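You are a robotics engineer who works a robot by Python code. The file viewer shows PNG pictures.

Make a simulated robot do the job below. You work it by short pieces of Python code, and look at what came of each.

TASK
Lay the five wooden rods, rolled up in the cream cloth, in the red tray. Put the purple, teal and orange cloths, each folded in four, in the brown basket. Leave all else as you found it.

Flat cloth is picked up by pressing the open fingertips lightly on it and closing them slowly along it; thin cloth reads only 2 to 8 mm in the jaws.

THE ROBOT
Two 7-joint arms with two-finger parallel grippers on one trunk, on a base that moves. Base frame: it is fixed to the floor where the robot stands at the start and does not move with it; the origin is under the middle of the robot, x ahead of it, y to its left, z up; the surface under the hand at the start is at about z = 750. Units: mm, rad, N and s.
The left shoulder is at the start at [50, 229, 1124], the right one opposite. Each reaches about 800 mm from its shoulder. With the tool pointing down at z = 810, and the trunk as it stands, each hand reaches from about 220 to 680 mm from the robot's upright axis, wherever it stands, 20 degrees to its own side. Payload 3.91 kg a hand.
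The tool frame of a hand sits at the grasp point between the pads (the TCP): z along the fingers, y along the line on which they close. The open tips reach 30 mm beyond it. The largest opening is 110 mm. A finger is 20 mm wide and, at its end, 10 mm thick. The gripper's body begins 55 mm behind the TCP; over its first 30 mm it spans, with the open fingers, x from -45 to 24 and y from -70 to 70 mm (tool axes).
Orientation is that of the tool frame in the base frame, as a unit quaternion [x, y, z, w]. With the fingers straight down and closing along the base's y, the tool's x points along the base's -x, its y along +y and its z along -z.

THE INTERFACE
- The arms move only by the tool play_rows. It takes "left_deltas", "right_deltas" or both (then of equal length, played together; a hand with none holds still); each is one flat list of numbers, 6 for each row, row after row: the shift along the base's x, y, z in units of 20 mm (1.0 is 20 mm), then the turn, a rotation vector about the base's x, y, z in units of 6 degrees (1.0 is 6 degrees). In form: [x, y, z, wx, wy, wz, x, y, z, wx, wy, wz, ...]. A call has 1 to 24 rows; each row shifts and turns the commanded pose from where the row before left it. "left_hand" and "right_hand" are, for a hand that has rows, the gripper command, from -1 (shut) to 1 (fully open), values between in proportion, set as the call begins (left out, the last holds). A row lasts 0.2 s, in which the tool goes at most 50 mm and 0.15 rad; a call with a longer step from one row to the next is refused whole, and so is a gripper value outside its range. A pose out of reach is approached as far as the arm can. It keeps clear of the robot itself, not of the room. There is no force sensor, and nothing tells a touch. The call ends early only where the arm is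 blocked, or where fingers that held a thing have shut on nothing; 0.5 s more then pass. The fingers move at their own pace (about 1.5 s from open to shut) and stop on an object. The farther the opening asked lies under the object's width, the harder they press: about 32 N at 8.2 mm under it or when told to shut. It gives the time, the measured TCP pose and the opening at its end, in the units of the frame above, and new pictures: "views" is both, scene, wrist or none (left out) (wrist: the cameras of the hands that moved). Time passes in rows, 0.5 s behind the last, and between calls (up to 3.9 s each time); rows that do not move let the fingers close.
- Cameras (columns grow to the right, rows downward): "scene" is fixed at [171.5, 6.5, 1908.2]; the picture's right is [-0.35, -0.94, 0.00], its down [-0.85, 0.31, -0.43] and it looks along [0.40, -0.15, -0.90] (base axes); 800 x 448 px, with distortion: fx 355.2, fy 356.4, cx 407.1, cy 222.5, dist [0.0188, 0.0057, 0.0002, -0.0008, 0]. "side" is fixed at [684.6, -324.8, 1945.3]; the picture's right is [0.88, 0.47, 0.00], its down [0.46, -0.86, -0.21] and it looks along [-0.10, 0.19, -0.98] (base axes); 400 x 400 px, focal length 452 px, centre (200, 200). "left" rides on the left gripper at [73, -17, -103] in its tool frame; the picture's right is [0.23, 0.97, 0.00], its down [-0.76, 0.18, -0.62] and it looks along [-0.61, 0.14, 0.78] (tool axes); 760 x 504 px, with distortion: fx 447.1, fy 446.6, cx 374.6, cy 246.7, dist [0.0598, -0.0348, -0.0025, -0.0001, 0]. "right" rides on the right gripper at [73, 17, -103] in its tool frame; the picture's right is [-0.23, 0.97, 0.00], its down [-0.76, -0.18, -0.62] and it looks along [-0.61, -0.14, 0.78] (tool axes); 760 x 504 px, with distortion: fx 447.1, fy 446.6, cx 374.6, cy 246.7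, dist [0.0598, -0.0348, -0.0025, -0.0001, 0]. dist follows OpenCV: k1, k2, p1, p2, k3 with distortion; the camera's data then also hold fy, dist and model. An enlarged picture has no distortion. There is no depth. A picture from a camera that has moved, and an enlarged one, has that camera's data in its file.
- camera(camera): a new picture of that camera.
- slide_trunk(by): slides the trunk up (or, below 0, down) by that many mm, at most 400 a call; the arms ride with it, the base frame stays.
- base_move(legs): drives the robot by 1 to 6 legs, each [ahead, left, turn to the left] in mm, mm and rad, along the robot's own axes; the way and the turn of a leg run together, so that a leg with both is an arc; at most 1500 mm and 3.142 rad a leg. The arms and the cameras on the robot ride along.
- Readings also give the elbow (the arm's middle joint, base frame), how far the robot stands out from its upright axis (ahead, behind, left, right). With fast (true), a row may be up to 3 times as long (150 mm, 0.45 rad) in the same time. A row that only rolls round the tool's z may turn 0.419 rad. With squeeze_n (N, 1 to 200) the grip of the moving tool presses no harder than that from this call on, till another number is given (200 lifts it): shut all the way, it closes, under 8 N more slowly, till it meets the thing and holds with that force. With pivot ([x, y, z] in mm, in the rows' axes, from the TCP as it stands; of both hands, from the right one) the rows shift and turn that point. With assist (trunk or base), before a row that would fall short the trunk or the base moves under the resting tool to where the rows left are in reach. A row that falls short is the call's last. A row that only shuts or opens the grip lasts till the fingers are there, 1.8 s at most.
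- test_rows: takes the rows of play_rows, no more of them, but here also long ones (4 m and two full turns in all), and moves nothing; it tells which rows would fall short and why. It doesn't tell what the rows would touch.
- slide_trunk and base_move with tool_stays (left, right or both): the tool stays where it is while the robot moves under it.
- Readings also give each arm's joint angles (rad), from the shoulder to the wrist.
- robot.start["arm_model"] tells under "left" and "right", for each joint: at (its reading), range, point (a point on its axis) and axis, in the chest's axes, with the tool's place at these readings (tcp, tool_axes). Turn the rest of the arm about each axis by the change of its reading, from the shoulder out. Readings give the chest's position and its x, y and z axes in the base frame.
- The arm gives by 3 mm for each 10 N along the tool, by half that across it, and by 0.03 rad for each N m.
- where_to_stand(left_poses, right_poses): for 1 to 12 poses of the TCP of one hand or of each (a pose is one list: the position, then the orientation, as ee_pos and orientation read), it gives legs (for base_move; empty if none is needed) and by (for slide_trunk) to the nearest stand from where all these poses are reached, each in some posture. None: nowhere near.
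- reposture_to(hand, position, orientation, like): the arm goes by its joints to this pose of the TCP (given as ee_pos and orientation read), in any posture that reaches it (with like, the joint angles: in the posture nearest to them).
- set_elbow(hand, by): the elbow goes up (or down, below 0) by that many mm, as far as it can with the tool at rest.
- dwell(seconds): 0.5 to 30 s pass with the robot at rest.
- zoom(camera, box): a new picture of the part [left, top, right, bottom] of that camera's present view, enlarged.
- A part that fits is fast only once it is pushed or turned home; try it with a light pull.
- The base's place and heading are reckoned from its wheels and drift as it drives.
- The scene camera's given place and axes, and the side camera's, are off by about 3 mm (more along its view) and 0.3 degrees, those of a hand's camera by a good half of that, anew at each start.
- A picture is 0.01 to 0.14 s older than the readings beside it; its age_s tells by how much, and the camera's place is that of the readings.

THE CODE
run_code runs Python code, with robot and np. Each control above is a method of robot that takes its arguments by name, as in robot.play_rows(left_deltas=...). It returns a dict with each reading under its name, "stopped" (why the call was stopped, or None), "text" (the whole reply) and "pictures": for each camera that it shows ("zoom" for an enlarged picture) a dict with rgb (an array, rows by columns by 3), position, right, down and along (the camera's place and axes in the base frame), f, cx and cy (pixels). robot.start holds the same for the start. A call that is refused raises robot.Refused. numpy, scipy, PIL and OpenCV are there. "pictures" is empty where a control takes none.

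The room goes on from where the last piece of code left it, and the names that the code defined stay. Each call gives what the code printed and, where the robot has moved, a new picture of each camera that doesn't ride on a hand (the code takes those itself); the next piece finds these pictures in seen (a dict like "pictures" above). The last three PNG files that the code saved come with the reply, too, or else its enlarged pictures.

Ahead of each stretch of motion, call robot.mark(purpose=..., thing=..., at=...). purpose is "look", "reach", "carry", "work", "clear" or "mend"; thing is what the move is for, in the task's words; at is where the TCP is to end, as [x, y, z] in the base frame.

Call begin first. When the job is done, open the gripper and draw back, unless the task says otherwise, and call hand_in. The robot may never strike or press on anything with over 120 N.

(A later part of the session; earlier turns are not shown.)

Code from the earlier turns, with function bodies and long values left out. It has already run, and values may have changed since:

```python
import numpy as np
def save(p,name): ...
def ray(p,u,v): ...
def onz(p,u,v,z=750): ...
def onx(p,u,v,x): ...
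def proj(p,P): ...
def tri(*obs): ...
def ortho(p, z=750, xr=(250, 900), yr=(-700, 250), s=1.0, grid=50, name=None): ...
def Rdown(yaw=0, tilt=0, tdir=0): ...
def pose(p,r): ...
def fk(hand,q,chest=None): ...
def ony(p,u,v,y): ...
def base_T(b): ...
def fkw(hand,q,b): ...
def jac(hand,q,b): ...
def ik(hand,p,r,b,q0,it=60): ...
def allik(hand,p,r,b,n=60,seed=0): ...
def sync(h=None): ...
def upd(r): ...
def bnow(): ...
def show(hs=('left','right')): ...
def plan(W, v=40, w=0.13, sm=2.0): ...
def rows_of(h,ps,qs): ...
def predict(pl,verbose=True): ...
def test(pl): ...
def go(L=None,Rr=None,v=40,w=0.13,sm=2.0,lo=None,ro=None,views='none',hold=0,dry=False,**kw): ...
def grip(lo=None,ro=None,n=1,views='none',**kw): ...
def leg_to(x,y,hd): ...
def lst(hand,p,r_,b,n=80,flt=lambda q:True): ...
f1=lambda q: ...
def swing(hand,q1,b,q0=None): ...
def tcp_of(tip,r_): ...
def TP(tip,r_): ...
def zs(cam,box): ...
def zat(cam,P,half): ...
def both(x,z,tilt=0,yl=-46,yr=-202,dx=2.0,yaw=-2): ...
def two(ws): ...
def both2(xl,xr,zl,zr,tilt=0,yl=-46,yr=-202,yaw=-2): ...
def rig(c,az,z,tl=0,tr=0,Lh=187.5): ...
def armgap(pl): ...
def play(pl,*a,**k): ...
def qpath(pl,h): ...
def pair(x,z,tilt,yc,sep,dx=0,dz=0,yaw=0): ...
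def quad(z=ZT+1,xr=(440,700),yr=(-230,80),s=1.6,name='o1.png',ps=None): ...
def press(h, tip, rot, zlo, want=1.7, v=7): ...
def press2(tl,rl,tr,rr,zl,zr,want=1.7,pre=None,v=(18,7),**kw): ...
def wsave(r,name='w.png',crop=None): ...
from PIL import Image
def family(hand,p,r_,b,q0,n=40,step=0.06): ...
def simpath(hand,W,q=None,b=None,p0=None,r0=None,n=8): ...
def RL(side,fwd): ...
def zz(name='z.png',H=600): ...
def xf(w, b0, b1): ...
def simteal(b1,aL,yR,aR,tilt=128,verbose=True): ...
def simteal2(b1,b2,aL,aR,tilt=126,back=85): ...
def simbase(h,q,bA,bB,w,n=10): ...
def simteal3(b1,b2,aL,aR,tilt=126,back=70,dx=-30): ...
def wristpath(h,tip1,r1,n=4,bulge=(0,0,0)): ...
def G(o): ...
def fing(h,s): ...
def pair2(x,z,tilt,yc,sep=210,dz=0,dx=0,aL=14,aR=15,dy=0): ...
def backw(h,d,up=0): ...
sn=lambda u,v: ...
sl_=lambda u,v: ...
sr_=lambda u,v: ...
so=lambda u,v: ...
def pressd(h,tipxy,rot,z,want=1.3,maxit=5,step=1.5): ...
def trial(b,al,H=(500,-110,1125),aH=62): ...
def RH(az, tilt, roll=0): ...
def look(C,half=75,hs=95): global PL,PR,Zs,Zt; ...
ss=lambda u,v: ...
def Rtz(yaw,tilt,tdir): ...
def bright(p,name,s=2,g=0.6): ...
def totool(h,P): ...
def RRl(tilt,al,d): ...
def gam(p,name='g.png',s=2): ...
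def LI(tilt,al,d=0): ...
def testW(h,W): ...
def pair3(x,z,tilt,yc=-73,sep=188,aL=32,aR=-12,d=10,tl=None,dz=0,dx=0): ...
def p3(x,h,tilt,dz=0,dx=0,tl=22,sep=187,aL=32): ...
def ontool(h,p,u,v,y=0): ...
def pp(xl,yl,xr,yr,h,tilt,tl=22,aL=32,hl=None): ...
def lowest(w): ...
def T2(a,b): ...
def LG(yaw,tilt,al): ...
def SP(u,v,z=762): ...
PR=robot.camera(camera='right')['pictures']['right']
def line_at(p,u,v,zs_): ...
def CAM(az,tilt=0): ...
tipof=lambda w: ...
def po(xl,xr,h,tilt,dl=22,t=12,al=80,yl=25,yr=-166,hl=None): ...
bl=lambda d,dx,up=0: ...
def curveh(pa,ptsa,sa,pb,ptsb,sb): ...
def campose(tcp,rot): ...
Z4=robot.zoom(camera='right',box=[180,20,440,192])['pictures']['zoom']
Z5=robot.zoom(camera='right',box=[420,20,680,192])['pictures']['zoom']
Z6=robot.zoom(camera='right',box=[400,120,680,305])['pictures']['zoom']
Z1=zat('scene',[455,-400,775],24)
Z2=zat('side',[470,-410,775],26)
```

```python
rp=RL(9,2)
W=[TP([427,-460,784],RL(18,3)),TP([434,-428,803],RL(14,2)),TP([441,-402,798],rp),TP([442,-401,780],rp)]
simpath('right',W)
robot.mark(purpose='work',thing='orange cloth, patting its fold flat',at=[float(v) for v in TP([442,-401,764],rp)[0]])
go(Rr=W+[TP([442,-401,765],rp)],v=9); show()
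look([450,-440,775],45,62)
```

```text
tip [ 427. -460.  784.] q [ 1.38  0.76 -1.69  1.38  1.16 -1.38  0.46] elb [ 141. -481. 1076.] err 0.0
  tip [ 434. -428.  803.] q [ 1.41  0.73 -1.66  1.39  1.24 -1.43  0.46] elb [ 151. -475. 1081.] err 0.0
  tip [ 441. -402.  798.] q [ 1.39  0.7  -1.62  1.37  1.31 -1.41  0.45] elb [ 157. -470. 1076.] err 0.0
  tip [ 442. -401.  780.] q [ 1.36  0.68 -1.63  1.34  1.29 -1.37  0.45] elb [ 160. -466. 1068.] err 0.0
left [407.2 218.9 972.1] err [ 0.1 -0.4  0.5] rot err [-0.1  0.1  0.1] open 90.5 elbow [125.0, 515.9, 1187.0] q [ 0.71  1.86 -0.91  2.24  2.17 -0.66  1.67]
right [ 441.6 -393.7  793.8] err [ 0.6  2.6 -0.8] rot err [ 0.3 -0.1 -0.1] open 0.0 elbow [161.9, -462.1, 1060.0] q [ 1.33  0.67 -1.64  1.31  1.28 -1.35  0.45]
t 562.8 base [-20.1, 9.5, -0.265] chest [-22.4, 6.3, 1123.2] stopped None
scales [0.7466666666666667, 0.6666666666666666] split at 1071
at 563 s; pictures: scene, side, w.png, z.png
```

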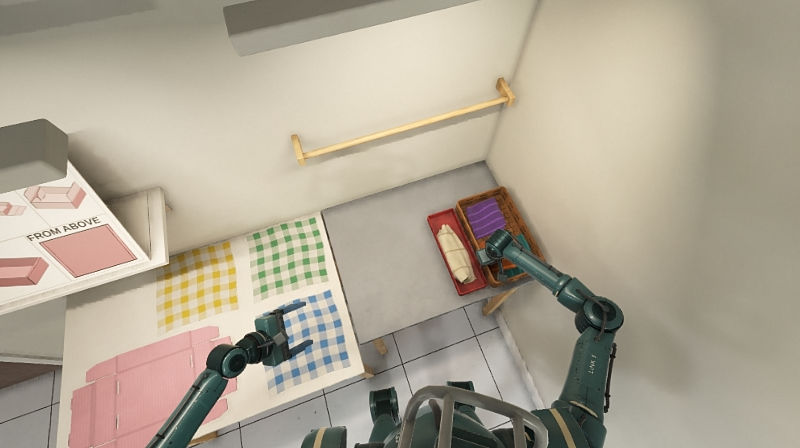

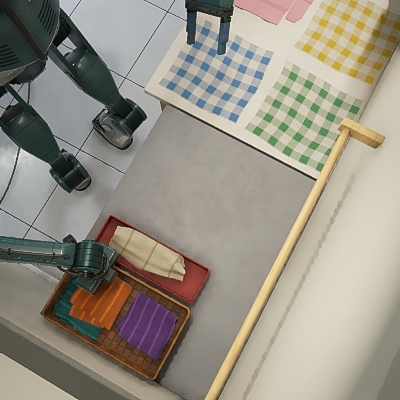

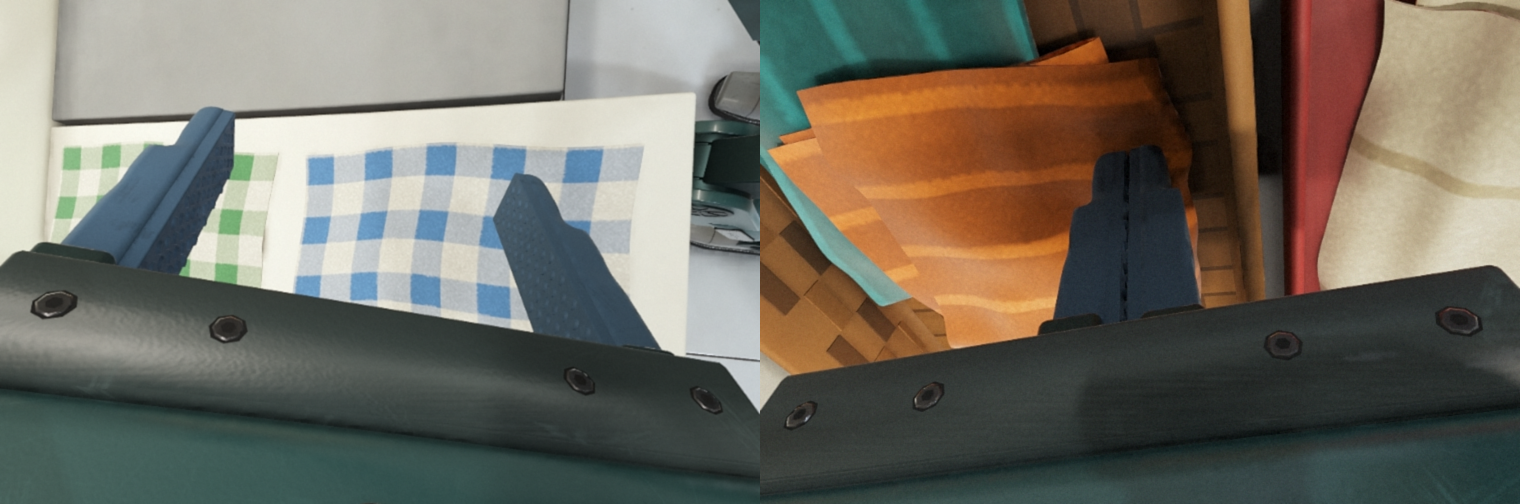

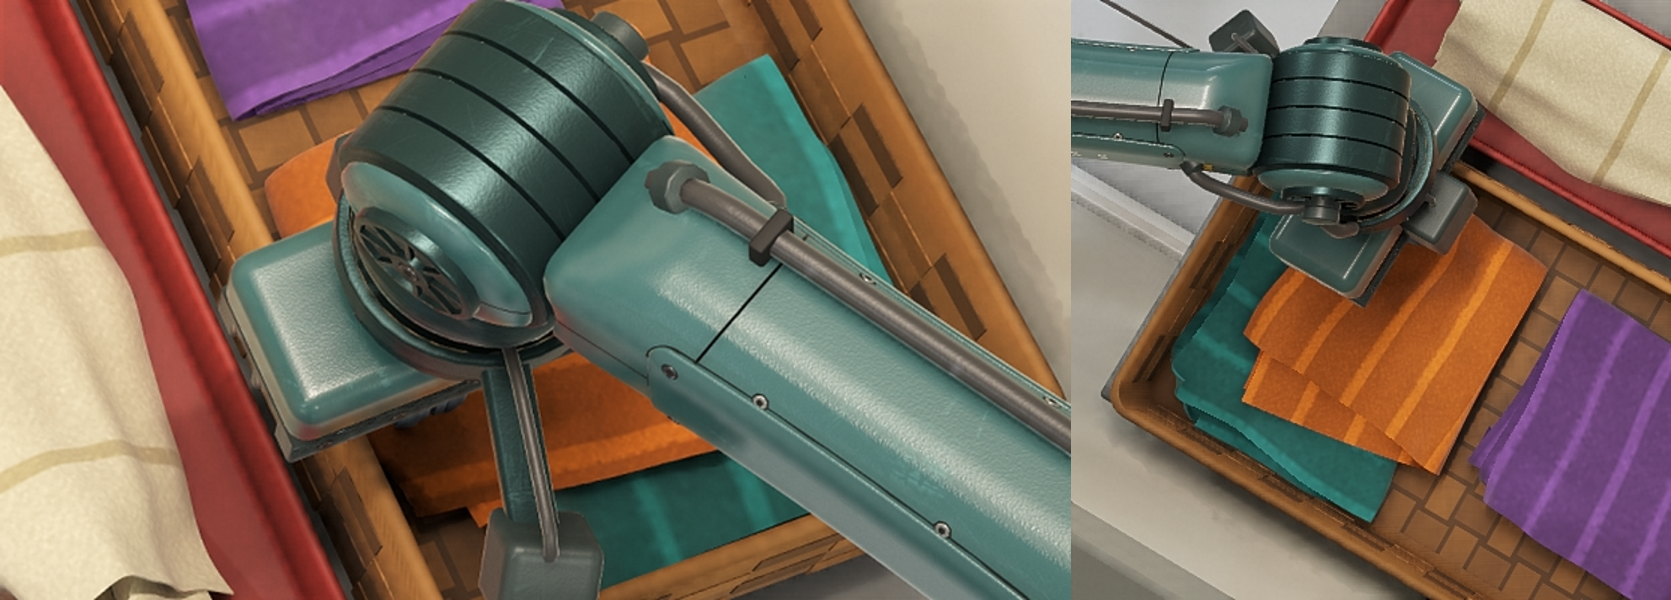

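```python
Z4=robot.zoom(camera='right',box=[0,20,240,180])['pictures']['zoom']; gam(Z4,'a.png',2)
Z5=robot.zoom(camera='right',box=[230,10,470,170])['pictures']['zoom']; gam(Z5,'b.png',2)
for n,(u,v) in dict(C4=(8,150),C1=(19,136),C3=(37,91),IF=(341,37),loop=(398,58)).items(): print(n,onz(PR,u,v,768).round(0))
```

```text
C4 [ 412. -526.  768.]
C1 [ 408. -517.  768.]
C3 [ 396. -497.  768.]
IF [ 398. -397.  768.]
loop [ 406. -383.  768.]
at 563 s; pictures: a.png, b.png
```

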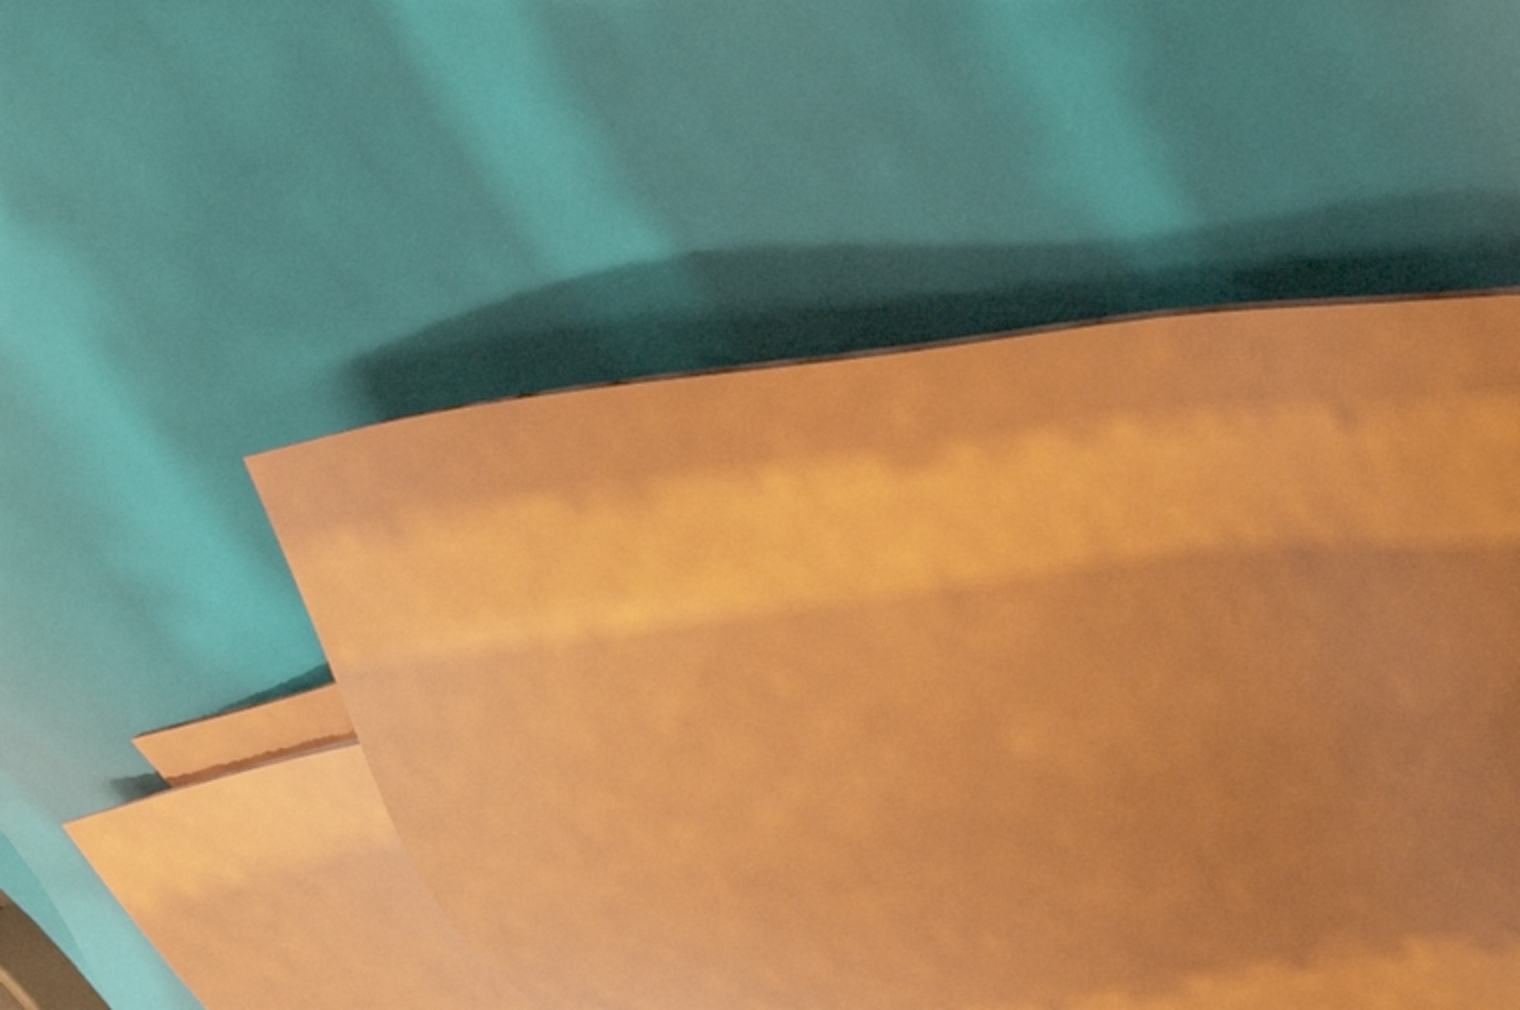

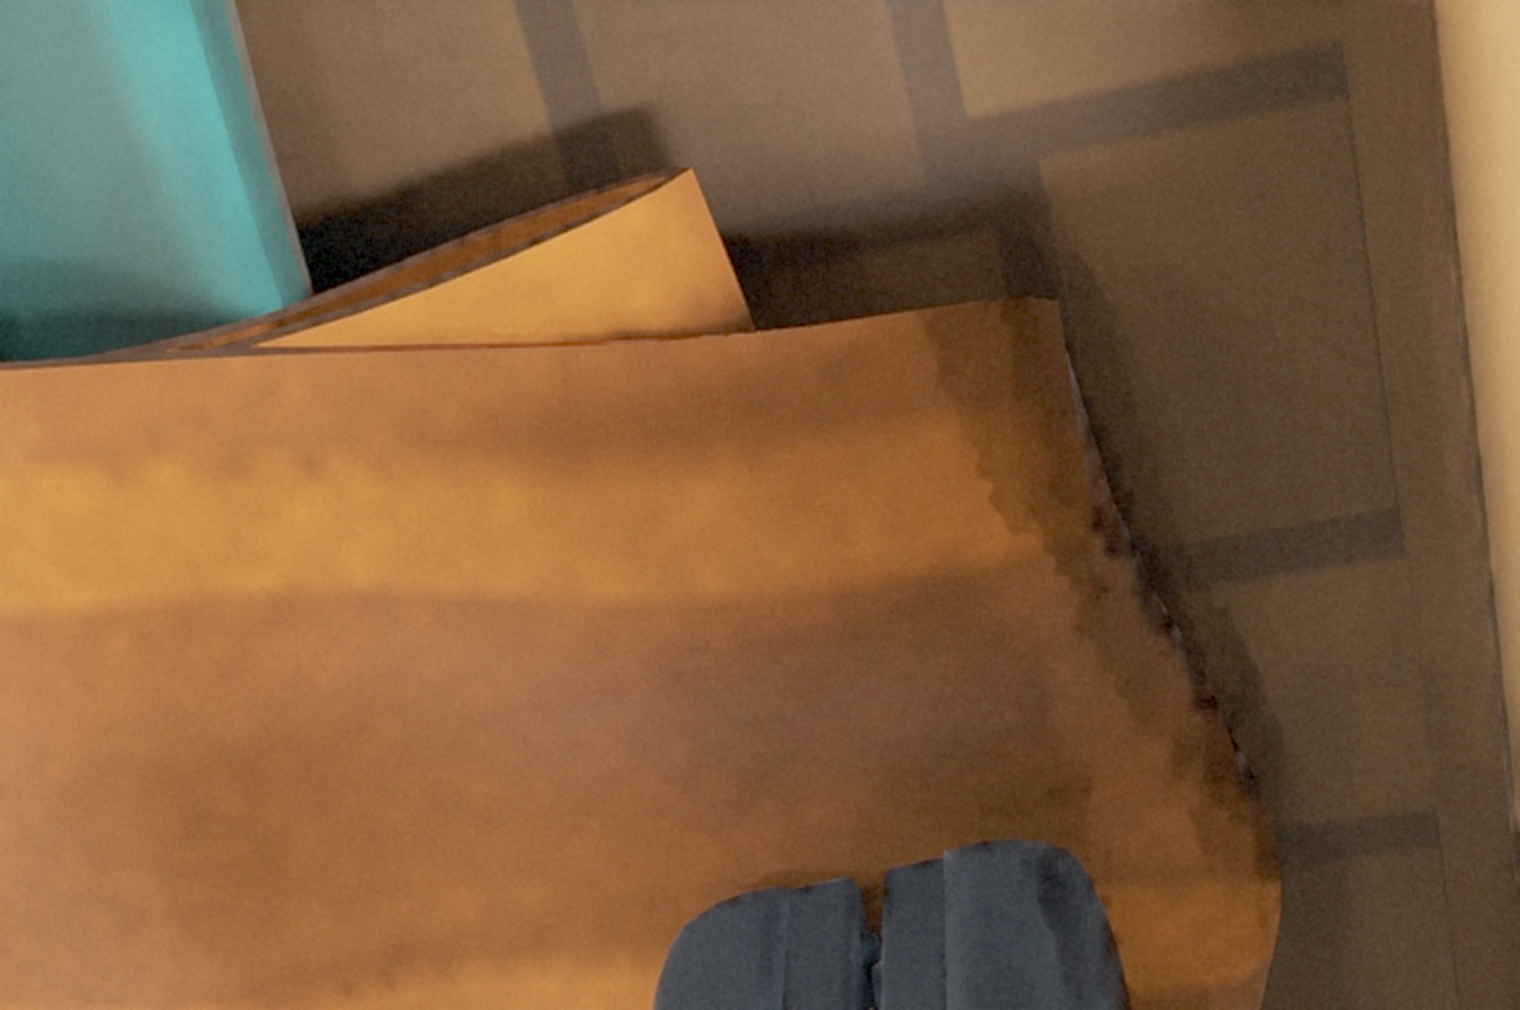

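```python
for tip,rot in (([335,-295,868],RL(27,6)),([330,-280,870],RL(27,8)),([340,-290,865],RL(24,10)),([325,-270,875],RL(25,6))):
    w=TP(tip,rot); c,r_,d_,a_=campose(*w); v=np.array([402,-470,768])-c
    print(tip,'cam',c.round(0),'px',round(374+447*v@r_/(v@a_)),round(247+447*v@d_/(v@a_)),'angle',round(np.degrees(np.arctan2(v[0],-v[2]))))
    simpath('right',[TP([442,-400,800],rp),TP([428,-378,845],RL(14,3)),w])
```

```text
[335, -295, 868] cam [ 251. -219.  971.] px 253 154 angle 37
  tip [ 442. -400.  800.] q [ 1.39  0.7  -1.62  1.36  1.3  -1.41  0.45] elb [ 158. -468. 1076.] err 0.0
  tip [ 428. -378.  845.] q [ 1.47  0.71 -1.63  1.55  1.26 -1.54  0.61] elb [ 157. -472. 1097.] err 0.0
  tip [ 335. -295.  868.] q [ 1.5   0.64 -1.7   2.04  1.16 -1.84  1.15] elb [ 174. -458. 1103.] err 0.0
[330, -280, 870] cam [ 242. -204.  970.] px 243 152 angle 38
  tip [ 442. -400.  800.] q [ 1.39  0.7  -1.62  1.36  1.3  -1.41  0.45] elb [ 158. -468. 1076.] err 0.0
  tip [ 428. -378.  845.] q [ 1.47  0.71 -1.63  1.55  1.26 -1.54  0.61] elb [ 157. -472. 1097.] err 0.0
  tip [ 330. -280.  870.] q [ 1.5   0.61 -1.7   2.08  1.15 -1.85  1.22] elb [ 181. -452. 1101.] err 0.0
[340, -290, 865] cam [ 248. -220.  965.] px 228 146 angle 38
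  tip [ 442. -400.  800.] q [ 1.39  0.7  -1.62  1.36  1.3  -1.41  0.45] elb [ 158. -468. 1076.] err 0.0
  tip [ 428. -378.  845.] q [ 1.47  0.71 -1.63  1.55  1.26 -1.54  0.61] elb [ 157. -472. 1097.] err 0.0
  tip [ 340. -290.  865.] q [ 1.49  0.67 -1.69  2.08  1.11 -1.78  1.18] elb [ 166. -465. 1100.] err 0.0
[325, -270, 875] cam [ 241. -198.  980.] px 231 163 angle 37
  tip [ 442. -400.  800.] q [ 1.39  0.7  -1.62  1.36  1.3  -1.41  0.45] elb [ 158. -468. 1076.] err 0.0
  tip [ 428. -378.  845.] q [ 1.47  0.71 -1.63  1.55  1.26 -1.54  0.61] elb [ 157. -472. 1097.] err 0.0
  tip [ 325. -270.  875.] q [ 1.51  0.6  -1.67  2.08  1.21 -1.85  1.22] elb [ 183. -450. 1104.] err 0.0
at 563 s; pictures: none, as the robot has not moved
```

```python
wf=TP([335,-296,874],RL(25,8))
robot.mark(purpose='clear',thing='orange cloth',at=[float(v) for v in wf[0]])
go(Rr=[TP([442,-400,800],rp),TP([430,-382,848],RL(14,3))],v=16)
go(Rr=[wf],v=22,ro=100); show()
look([500,-460,770],62,82)
Z4=robot.zoom(camera='right',box=[150,70,420,250])['pictures']['zoom']; gam(Z4,'b.png',2)
```

```text
left [407.2 218.8 972.2] err [ 0.1 -0.5  0.6] rot err [-0.1  0.1  0.1] open 90.5 elbow [124.9, 516.1, 1185.1] q [ 0.72  1.86 -0.9   2.24  2.18 -0.67  1.67]
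right [ 331.4 -280.5  899.7] err [ 0.2  2.8 -1.2] rot err [ 0.2 -0.1  0.4] open 100.3 elbow [167.8, -465.2, 1106.0] q [ 1.52  0.67 -1.69  2.08  1.16 -1.8   1.16]
t 567.0 base [-20.1, 9.5, -0.265] chest [-22.1, 6.2, 1121.5] stopped None
scales [0.7466666666666667, 0.6666666666666666] split at 1071
at 567 s; pictures: scene, side, w.png, z.png, b.png
```

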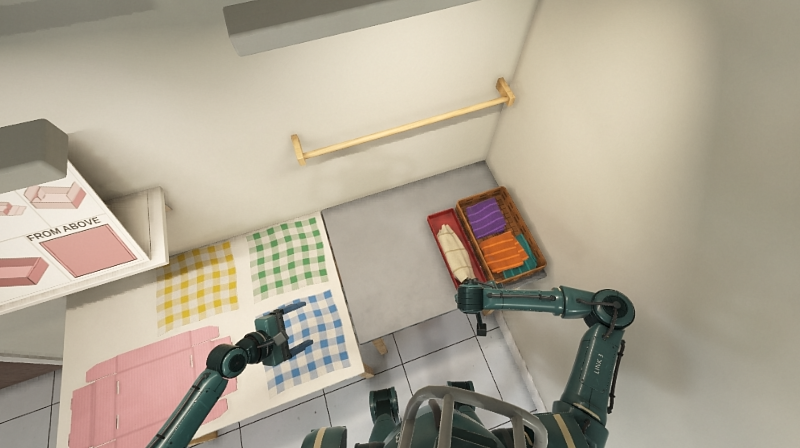

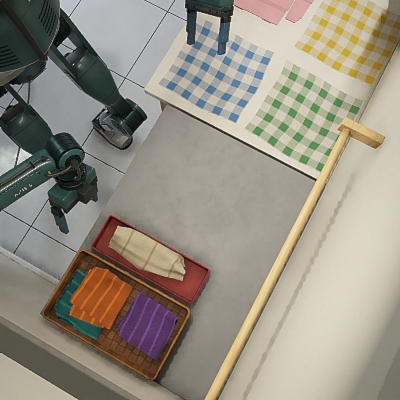

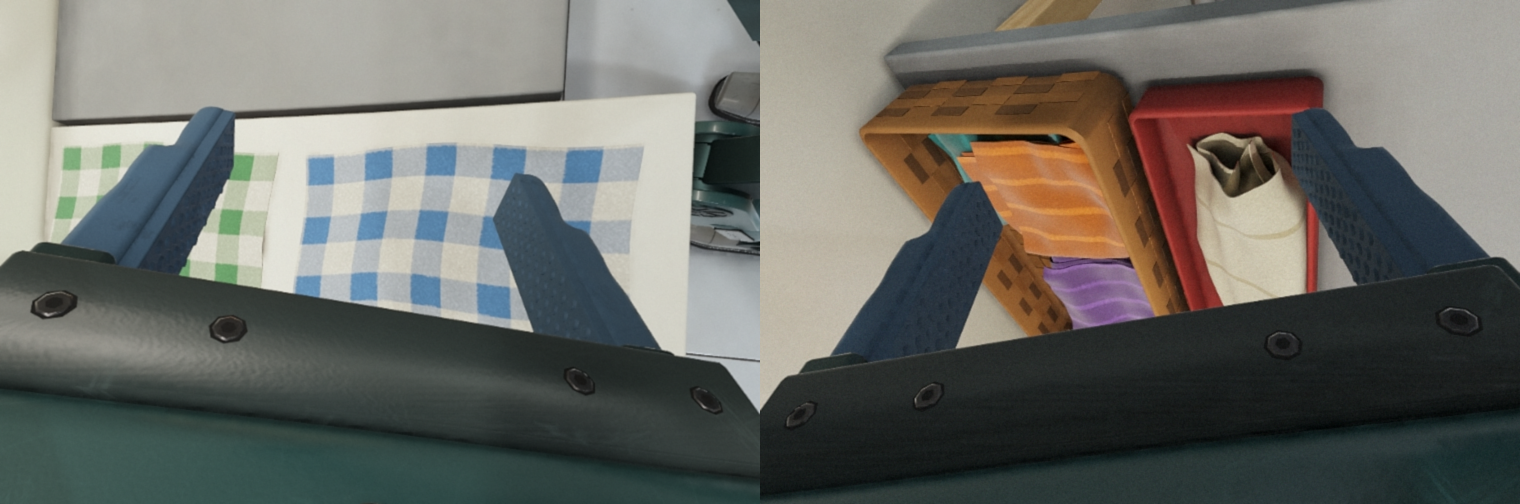

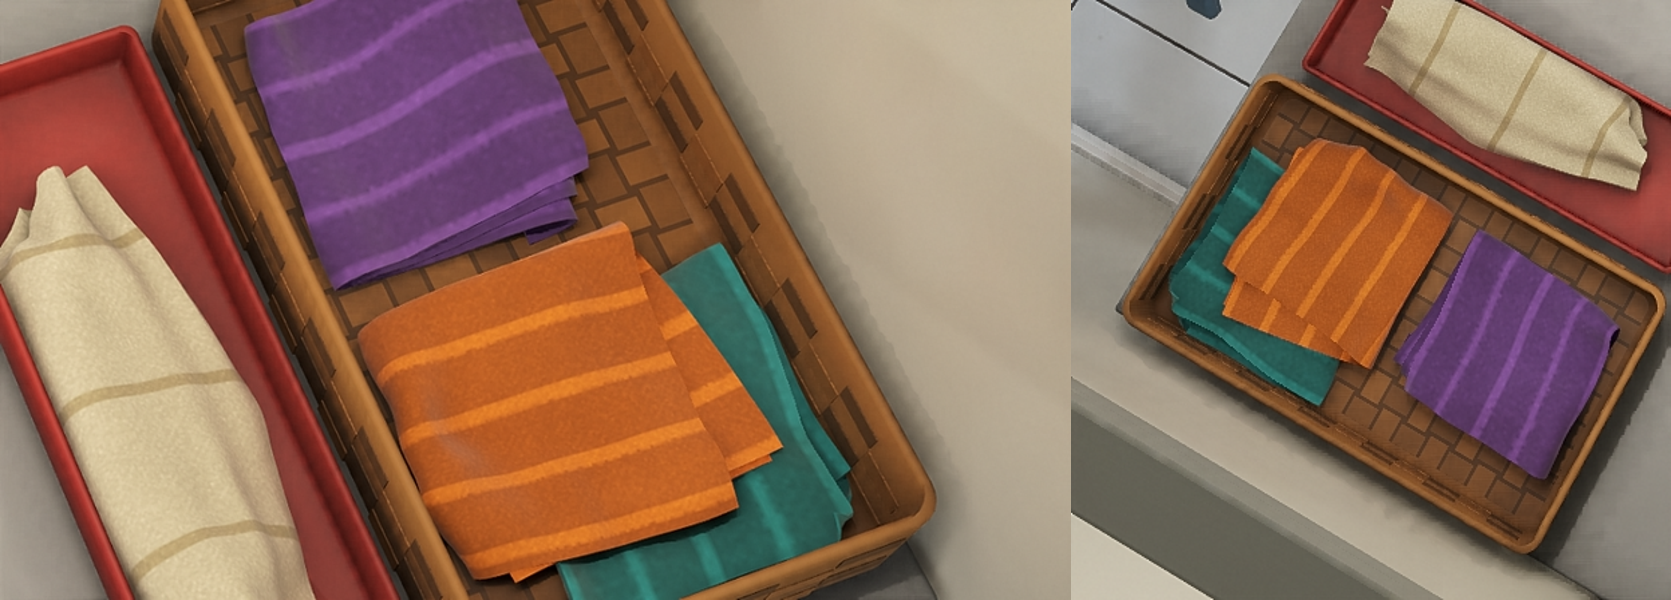

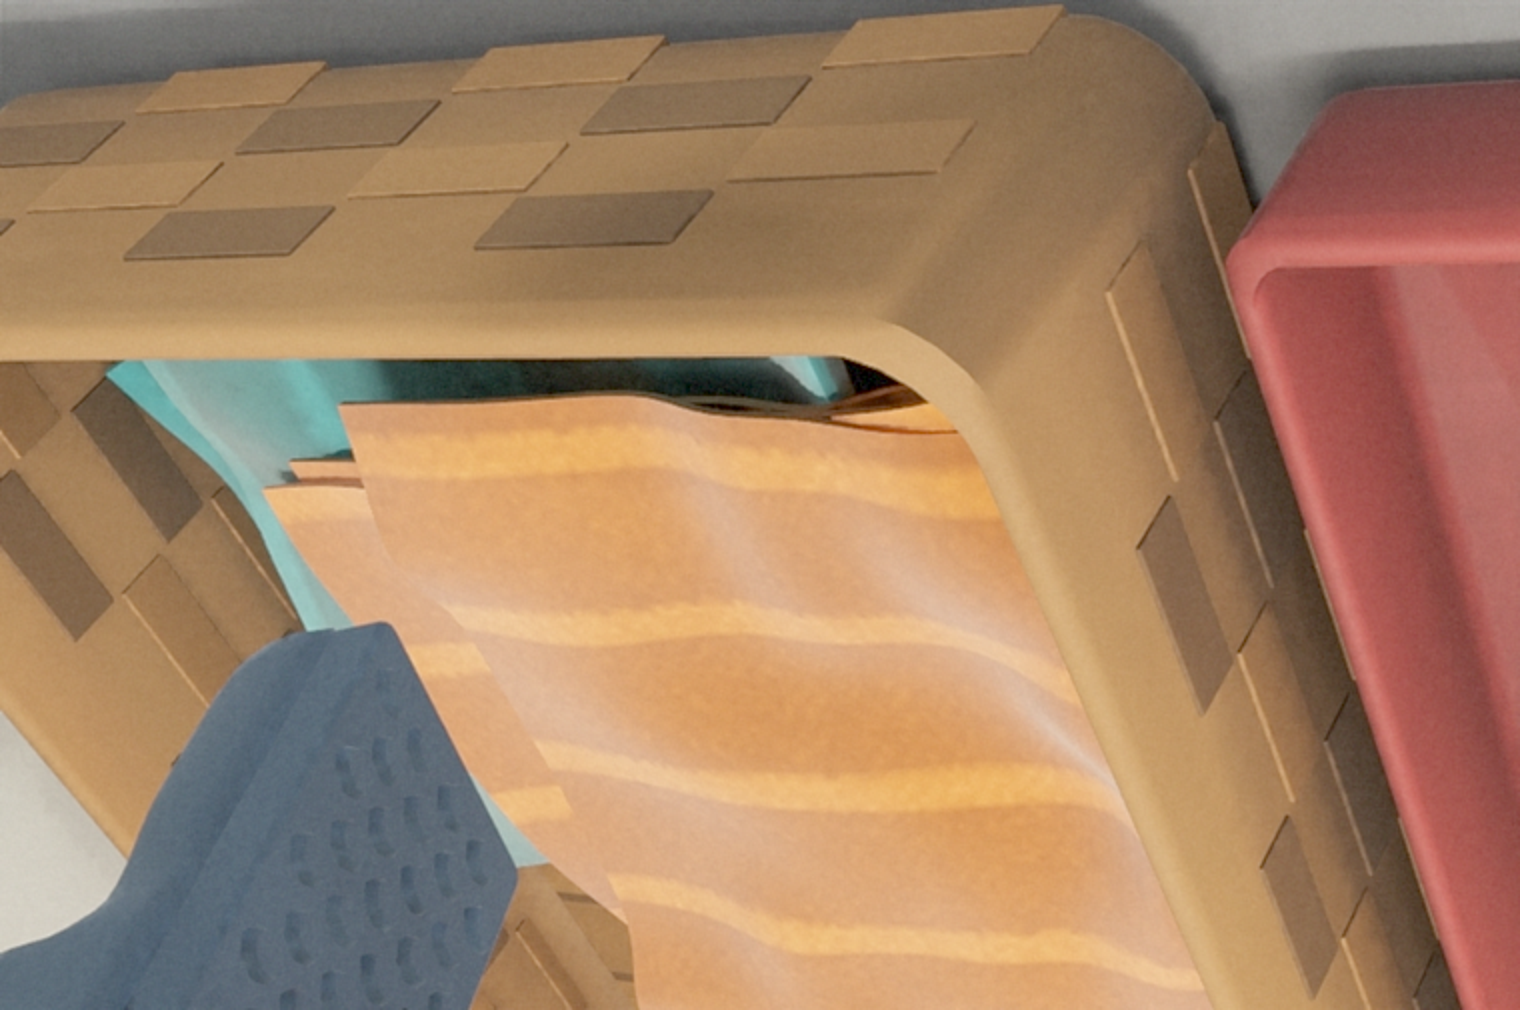

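```python
Z2=zat('side',[458,-450,772],36); Z1=zat('scene',[458,-450,772],36)
from scipy.ndimage import map_coordinates, gaussian_filter1d
def samp(p,P):
    uv=np.array([proj(p,q) for q in P]); im=p['rgb'].astype(float)
    g=im[...,1]/(im[...,0]+1)-0.6*im[...,2]/(im[...,0]+1)
    return map_coordinates(g,[uv[:,1],uv[:,0]],order=1,mode='nearest')
X0={1:408,2:433,3:464,4:494}
res={}
for s,x0 in X0.items():
    row=[]
    for y in range(-492,-390,10):
        xs=np.arange(x0-11,x0+11.1,0.5); best=[]
        for z in np.arange(757,795,1.0):
            pr=[]
            for p,dy in ((Z4,0),(Z2,6)):
                a=np.mean([samp(p,[[x,y+dy+k,z] for x in xs]) for k in (-2,2)],0); a=gaussian_filter1d(a,1.5); a-=a.mean(); pr.append(a/np.linalg.norm(a))
            best.append((pr[0]@pr[1],z))
        c,z=max(best); row.append('%3d%s'%(z,' ' if c>0.8 else '?'))
    print(s,' '.join(row))
print('y',list(range(-492,-390,10)))
gam(Z2,'c.png',2.4); gam(Z1,'a.png',1.8)
```

```text
1 763  763  775  785  782  780  781  783  793  792  783?
2 776  776  776  773  770  770  794  793  791  789  789 
3 774  775  794  794  774  773  771  794  766  791  793 
4 774  775  777  778  777  775  775  773  773  775  763?
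y [-492, -482, -472, -462, -452, -442, -432, -422, -412, -402, -392]
at 567 s; pictures: c.png, a.png
```

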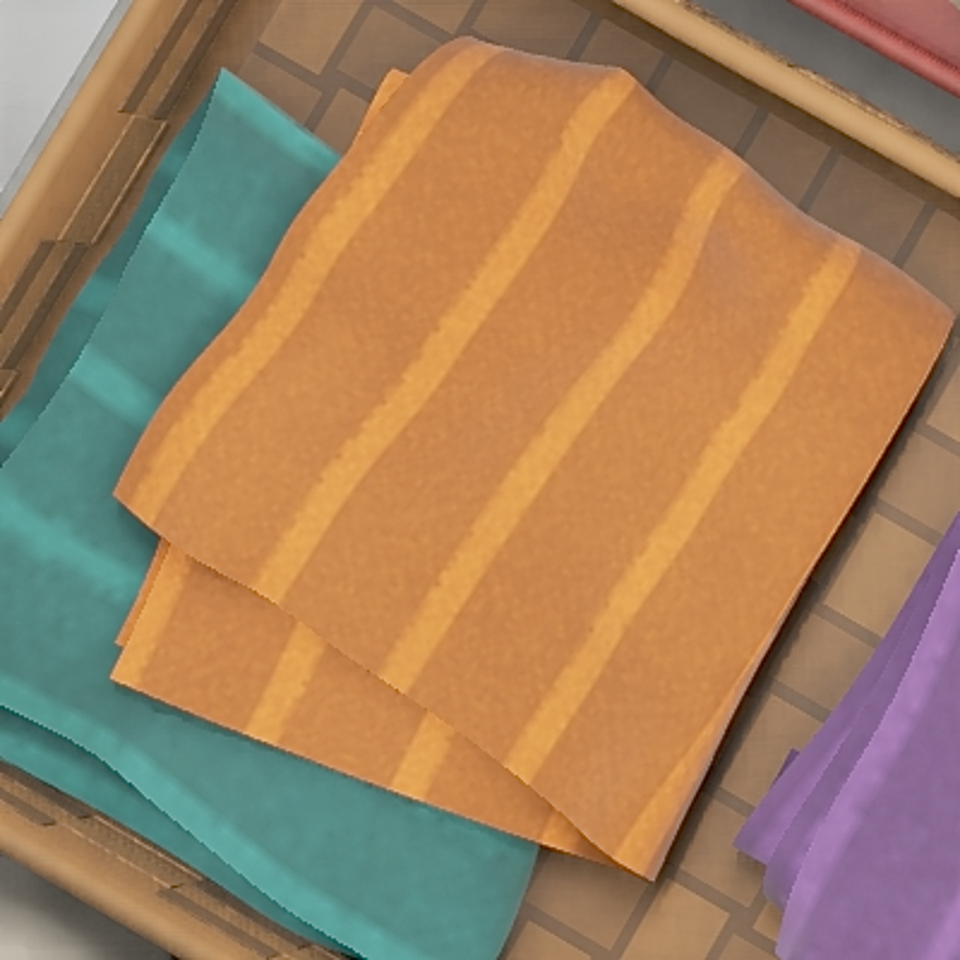

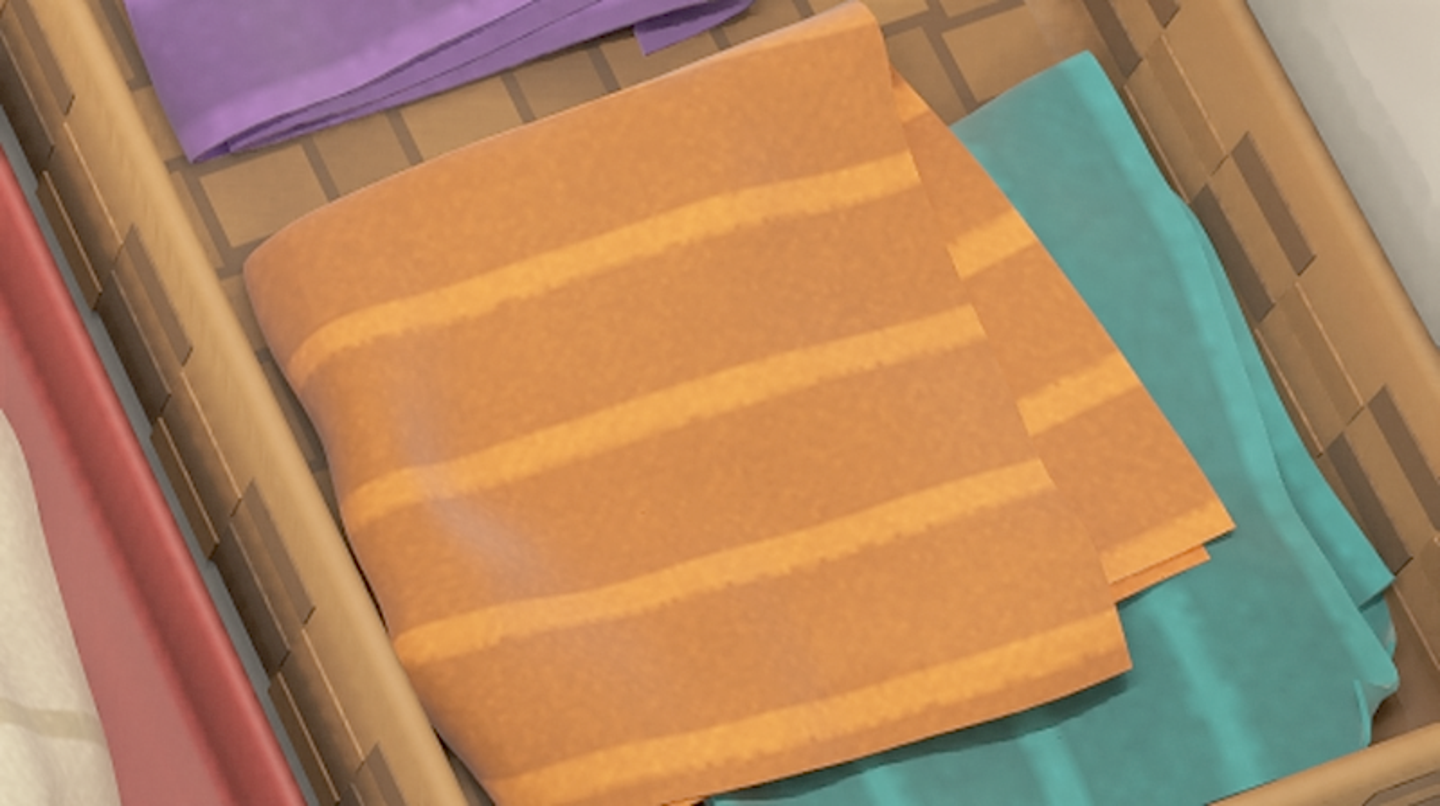

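```python
print('s1'); curveh(Z2,[(155,490),(195,425),(240,372),(285,310),(320,245),(370,190),(420,120)],2.4,Z4,[(355,452),(480,455),(620,447),(700,460),(800,470),(900,488),(985,497)],2)
print('s2'); curveh(Z2,[(280,580),(330,490),(385,420),(440,350),(500,260),(555,180),(590,120)],2.4,Z4,[(455,615),(560,632),(660,622),(740,618),(830,630),(920,630),(1000,660),(1060,685)],2)
print('s3'); curveh(Z2,[(405,665),(460,580),(515,500),(580,410),(640,330),(690,235)],2.4,Z4,[(545,752),(640,772),(730,790),(860,795),(980,782),(1060,785),(1115,805)],2)
print('s4'); curveh(Z2,[(530,760),(590,650),(650,565),(715,460),(780,365),(825,280)],2.4,Z4,[(615,885),(700,902),(790,935),(900,942),(1000,945),(1090,948),(1180,980)],2)
print('corners (scene, z 772):')
for n,(u,v) in dict(C4=(1234,526),C1=(1209,558),C3=(1131,668),F=(862,3),closed=(245,262)).items(): print(n,onz(Z1,u/1.8,v/1.8,772).round(0))
```

```text
s1
(155, 490) [ 403. -485.  775.] 0.6
(195, 425) [ 404. -472.  775.] 0.4
(240, 372) [ 405. -459.  772.] 0.6
(285, 310) [ 406. -445.  771.] 0.4
(320, 245) [ 406. -432.  773.] 0.8
(370, 190) [ 409. -418.  772.] 0.6
(420, 120) [ 411. -402.  772.] 0.9
s2
(280, 580) [ 433. -488.  776.] 0.5
(330, 490) [ 433. -470.  776.] 0.5
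(385, 420) [ 434. -454.  772.] 0.1
(440, 350) [ 436. -438.  770.] 0.8
(500, 260) [ 437. -418.  769.] 0.3
(555, 180) [ 440. -400.  774.] 0.1
(590, 120) [ 441. -387.  777.] 34.5
s3
(405, 665) [ 461. -491.  774.] 0.2
(460, 580) [ 463. -472.  775.] 0.7
(515, 500) [ 464. -455.  774.] 0.6
(580, 410) [ 466. -435.  770.] 0.6
(640, 330) [ 467. -417.  766.] 0.4
(690, 235) [ 467. -397.  770.] 15.2
s4
(530, 760) [ 491. -494.  774.] 0.4
(590, 650) [ 491. -471.  778.] 0.3
(650, 565) [ 493. -453.  777.] 0.5
(715, 460) [ 494. -430.  774.] 0.3
(780, 365) [ 495. -409.  773.] 0.1
(825, 280) [ 496. -391.  777.] 20.3
corners (scene, z 772):
C4 [ 412. -520.  772.]
C1 [ 408. -513.  772.]
C3 [ 395. -491.  772.]
F [ 520. -505.  772.]
closed [ 513. -384.  772.]
at 567 s; pictures: none, as the robot has not moved
```

```python
S1=robot.camera(camera='scene')['pictures']['scene']; D1=robot.camera(camera='side')['pictures']['side']
s0=robot.start['pictures']['scene']['rgb']; d0=robot.start['pictures']['side']['rgb']
Image.fromarray(np.vstack([s0,S1['rgb']])).resize((1280,1434)).save('a.png')
Image.fromarray(np.hstack([d0,D1['rgb']])).resize((1600,800)).save('b.png')
Z2=zat('side',[520,-400,770],88); Image.fromarray(Z2['rgb']).resize((1000,1000)).save('c.png')
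show()
```

```text
left [407.2 218.8 972.2] err [ 0.1 -0.5  0.6] rot err [-0.1  0.1  0.1] open 90.5 elbow [124.9, 516.1, 1185.1] q [ 0.72  1.86 -0.9   2.24  2.18 -0.67  1.67]
right [ 331.4 -280.5  899.7] err [ 0.2  2.8 -1.2] rot err [ 0.2 -0.1  0.4] open 100.3 elbow [167.8, -465.2, 1106.0] q [ 1.52  0.67 -1.69  2.08  1.16 -1.8   1.16]
t 567.0 base [-20.1, 9.5, -0.265] chest [-22.1, 6.2, 1121.5] stopped None
at 567 s; pictures: a.png, b.png, c.png
```

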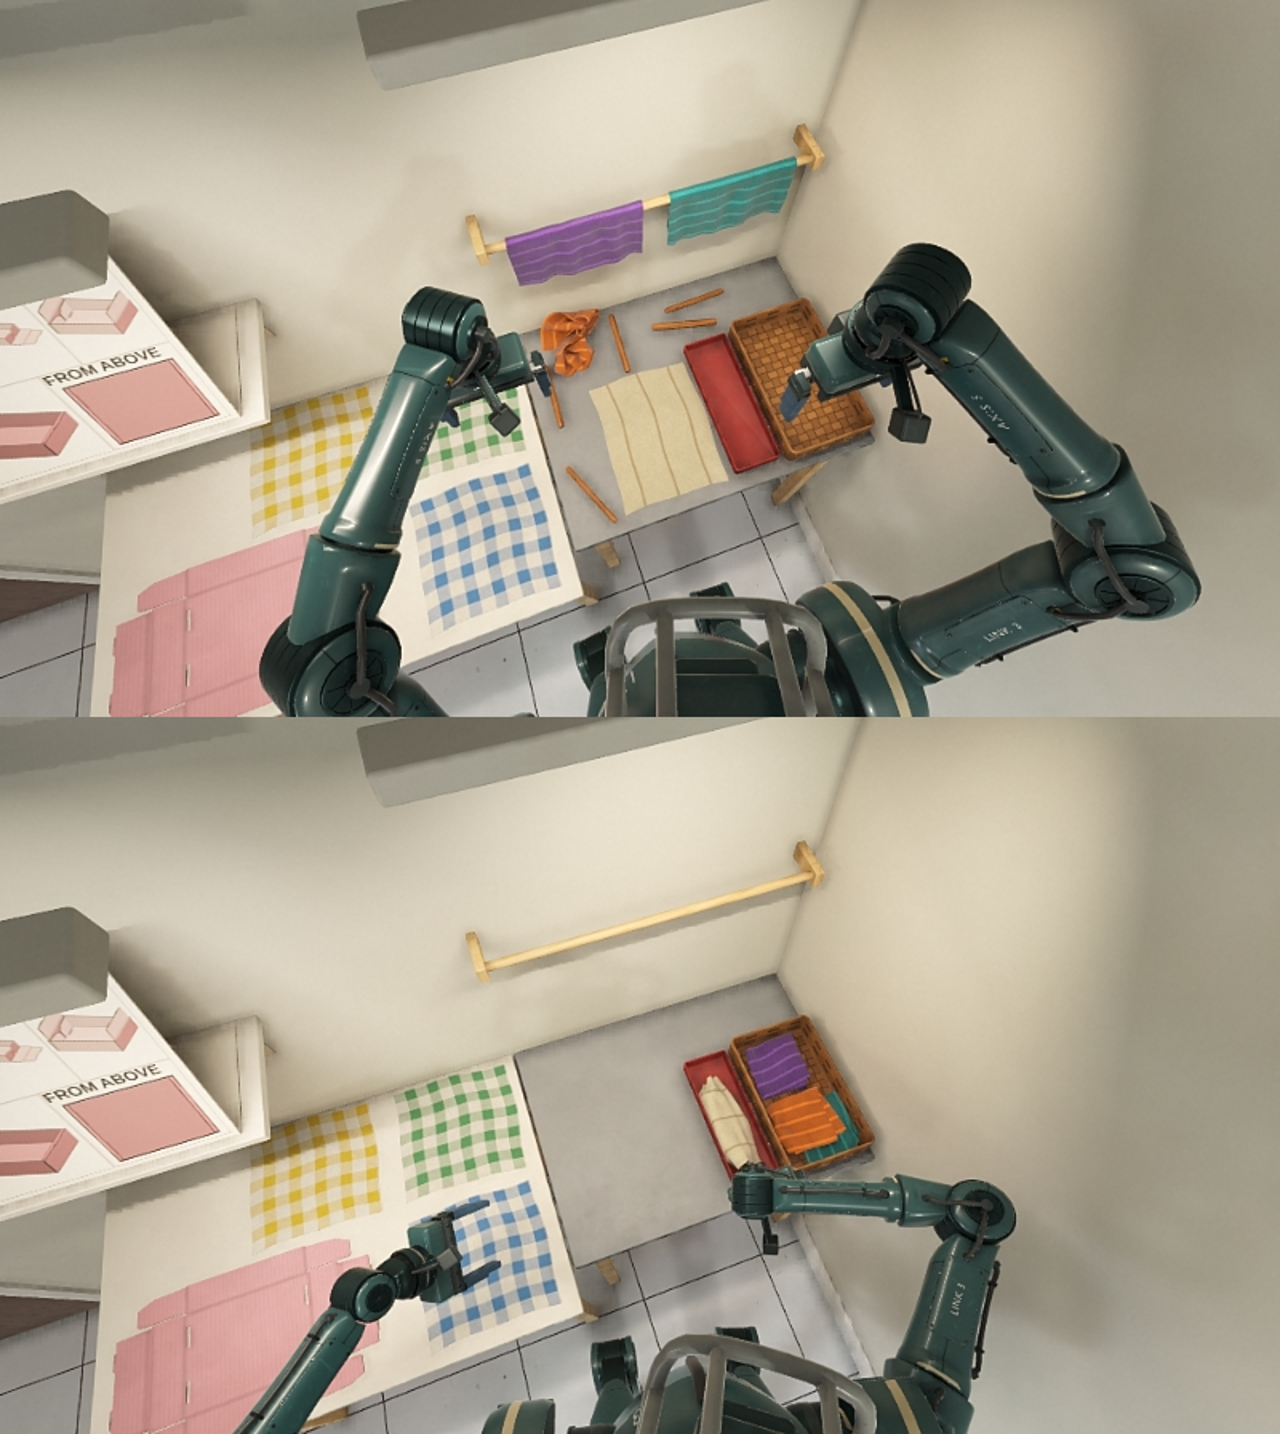

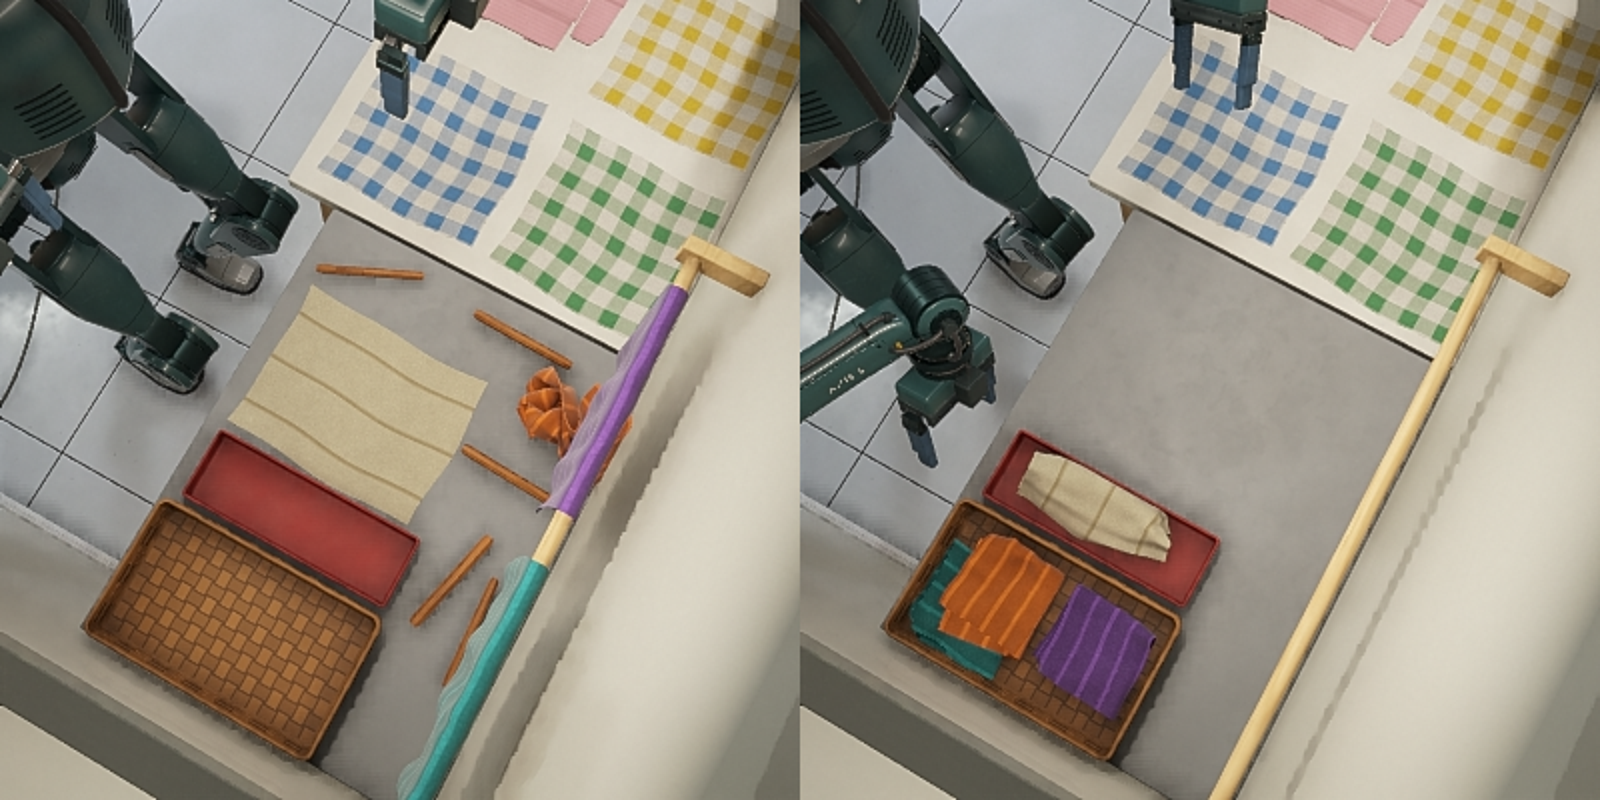

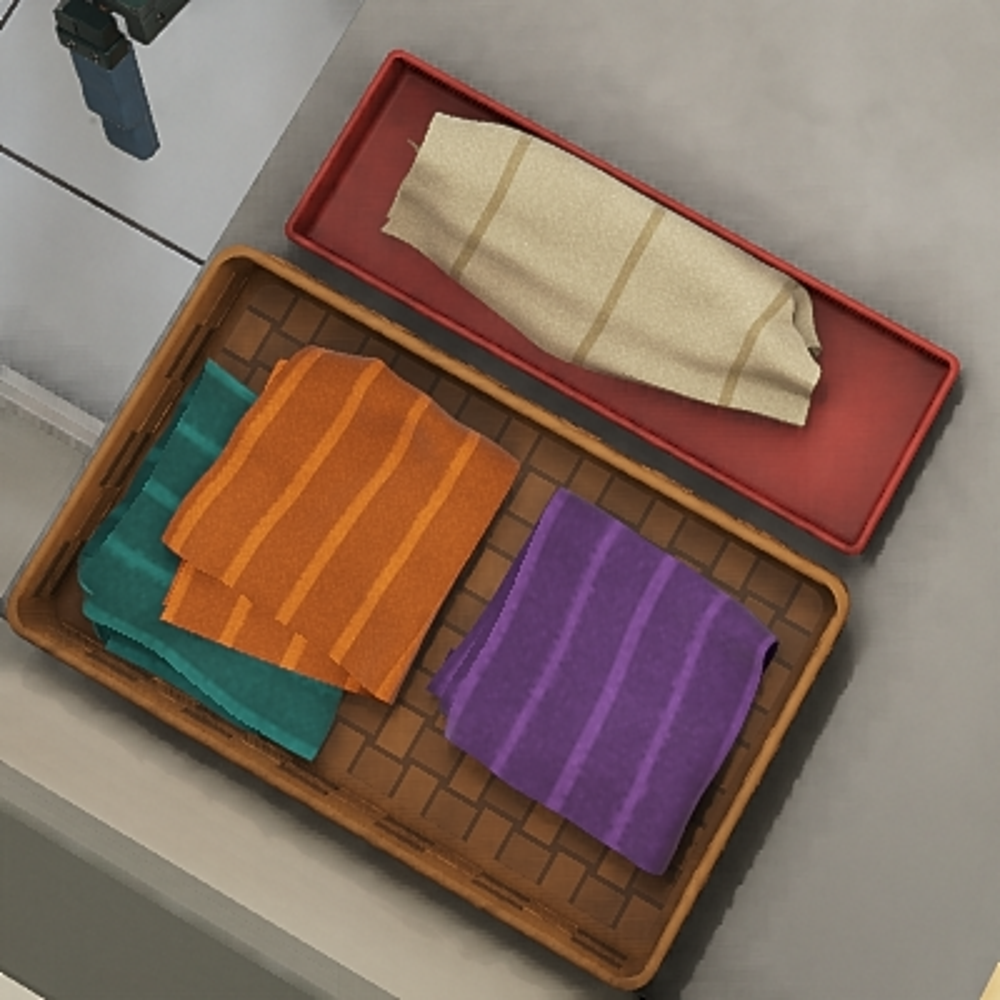

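Request:
hand_in()

```text
Handed in.
```

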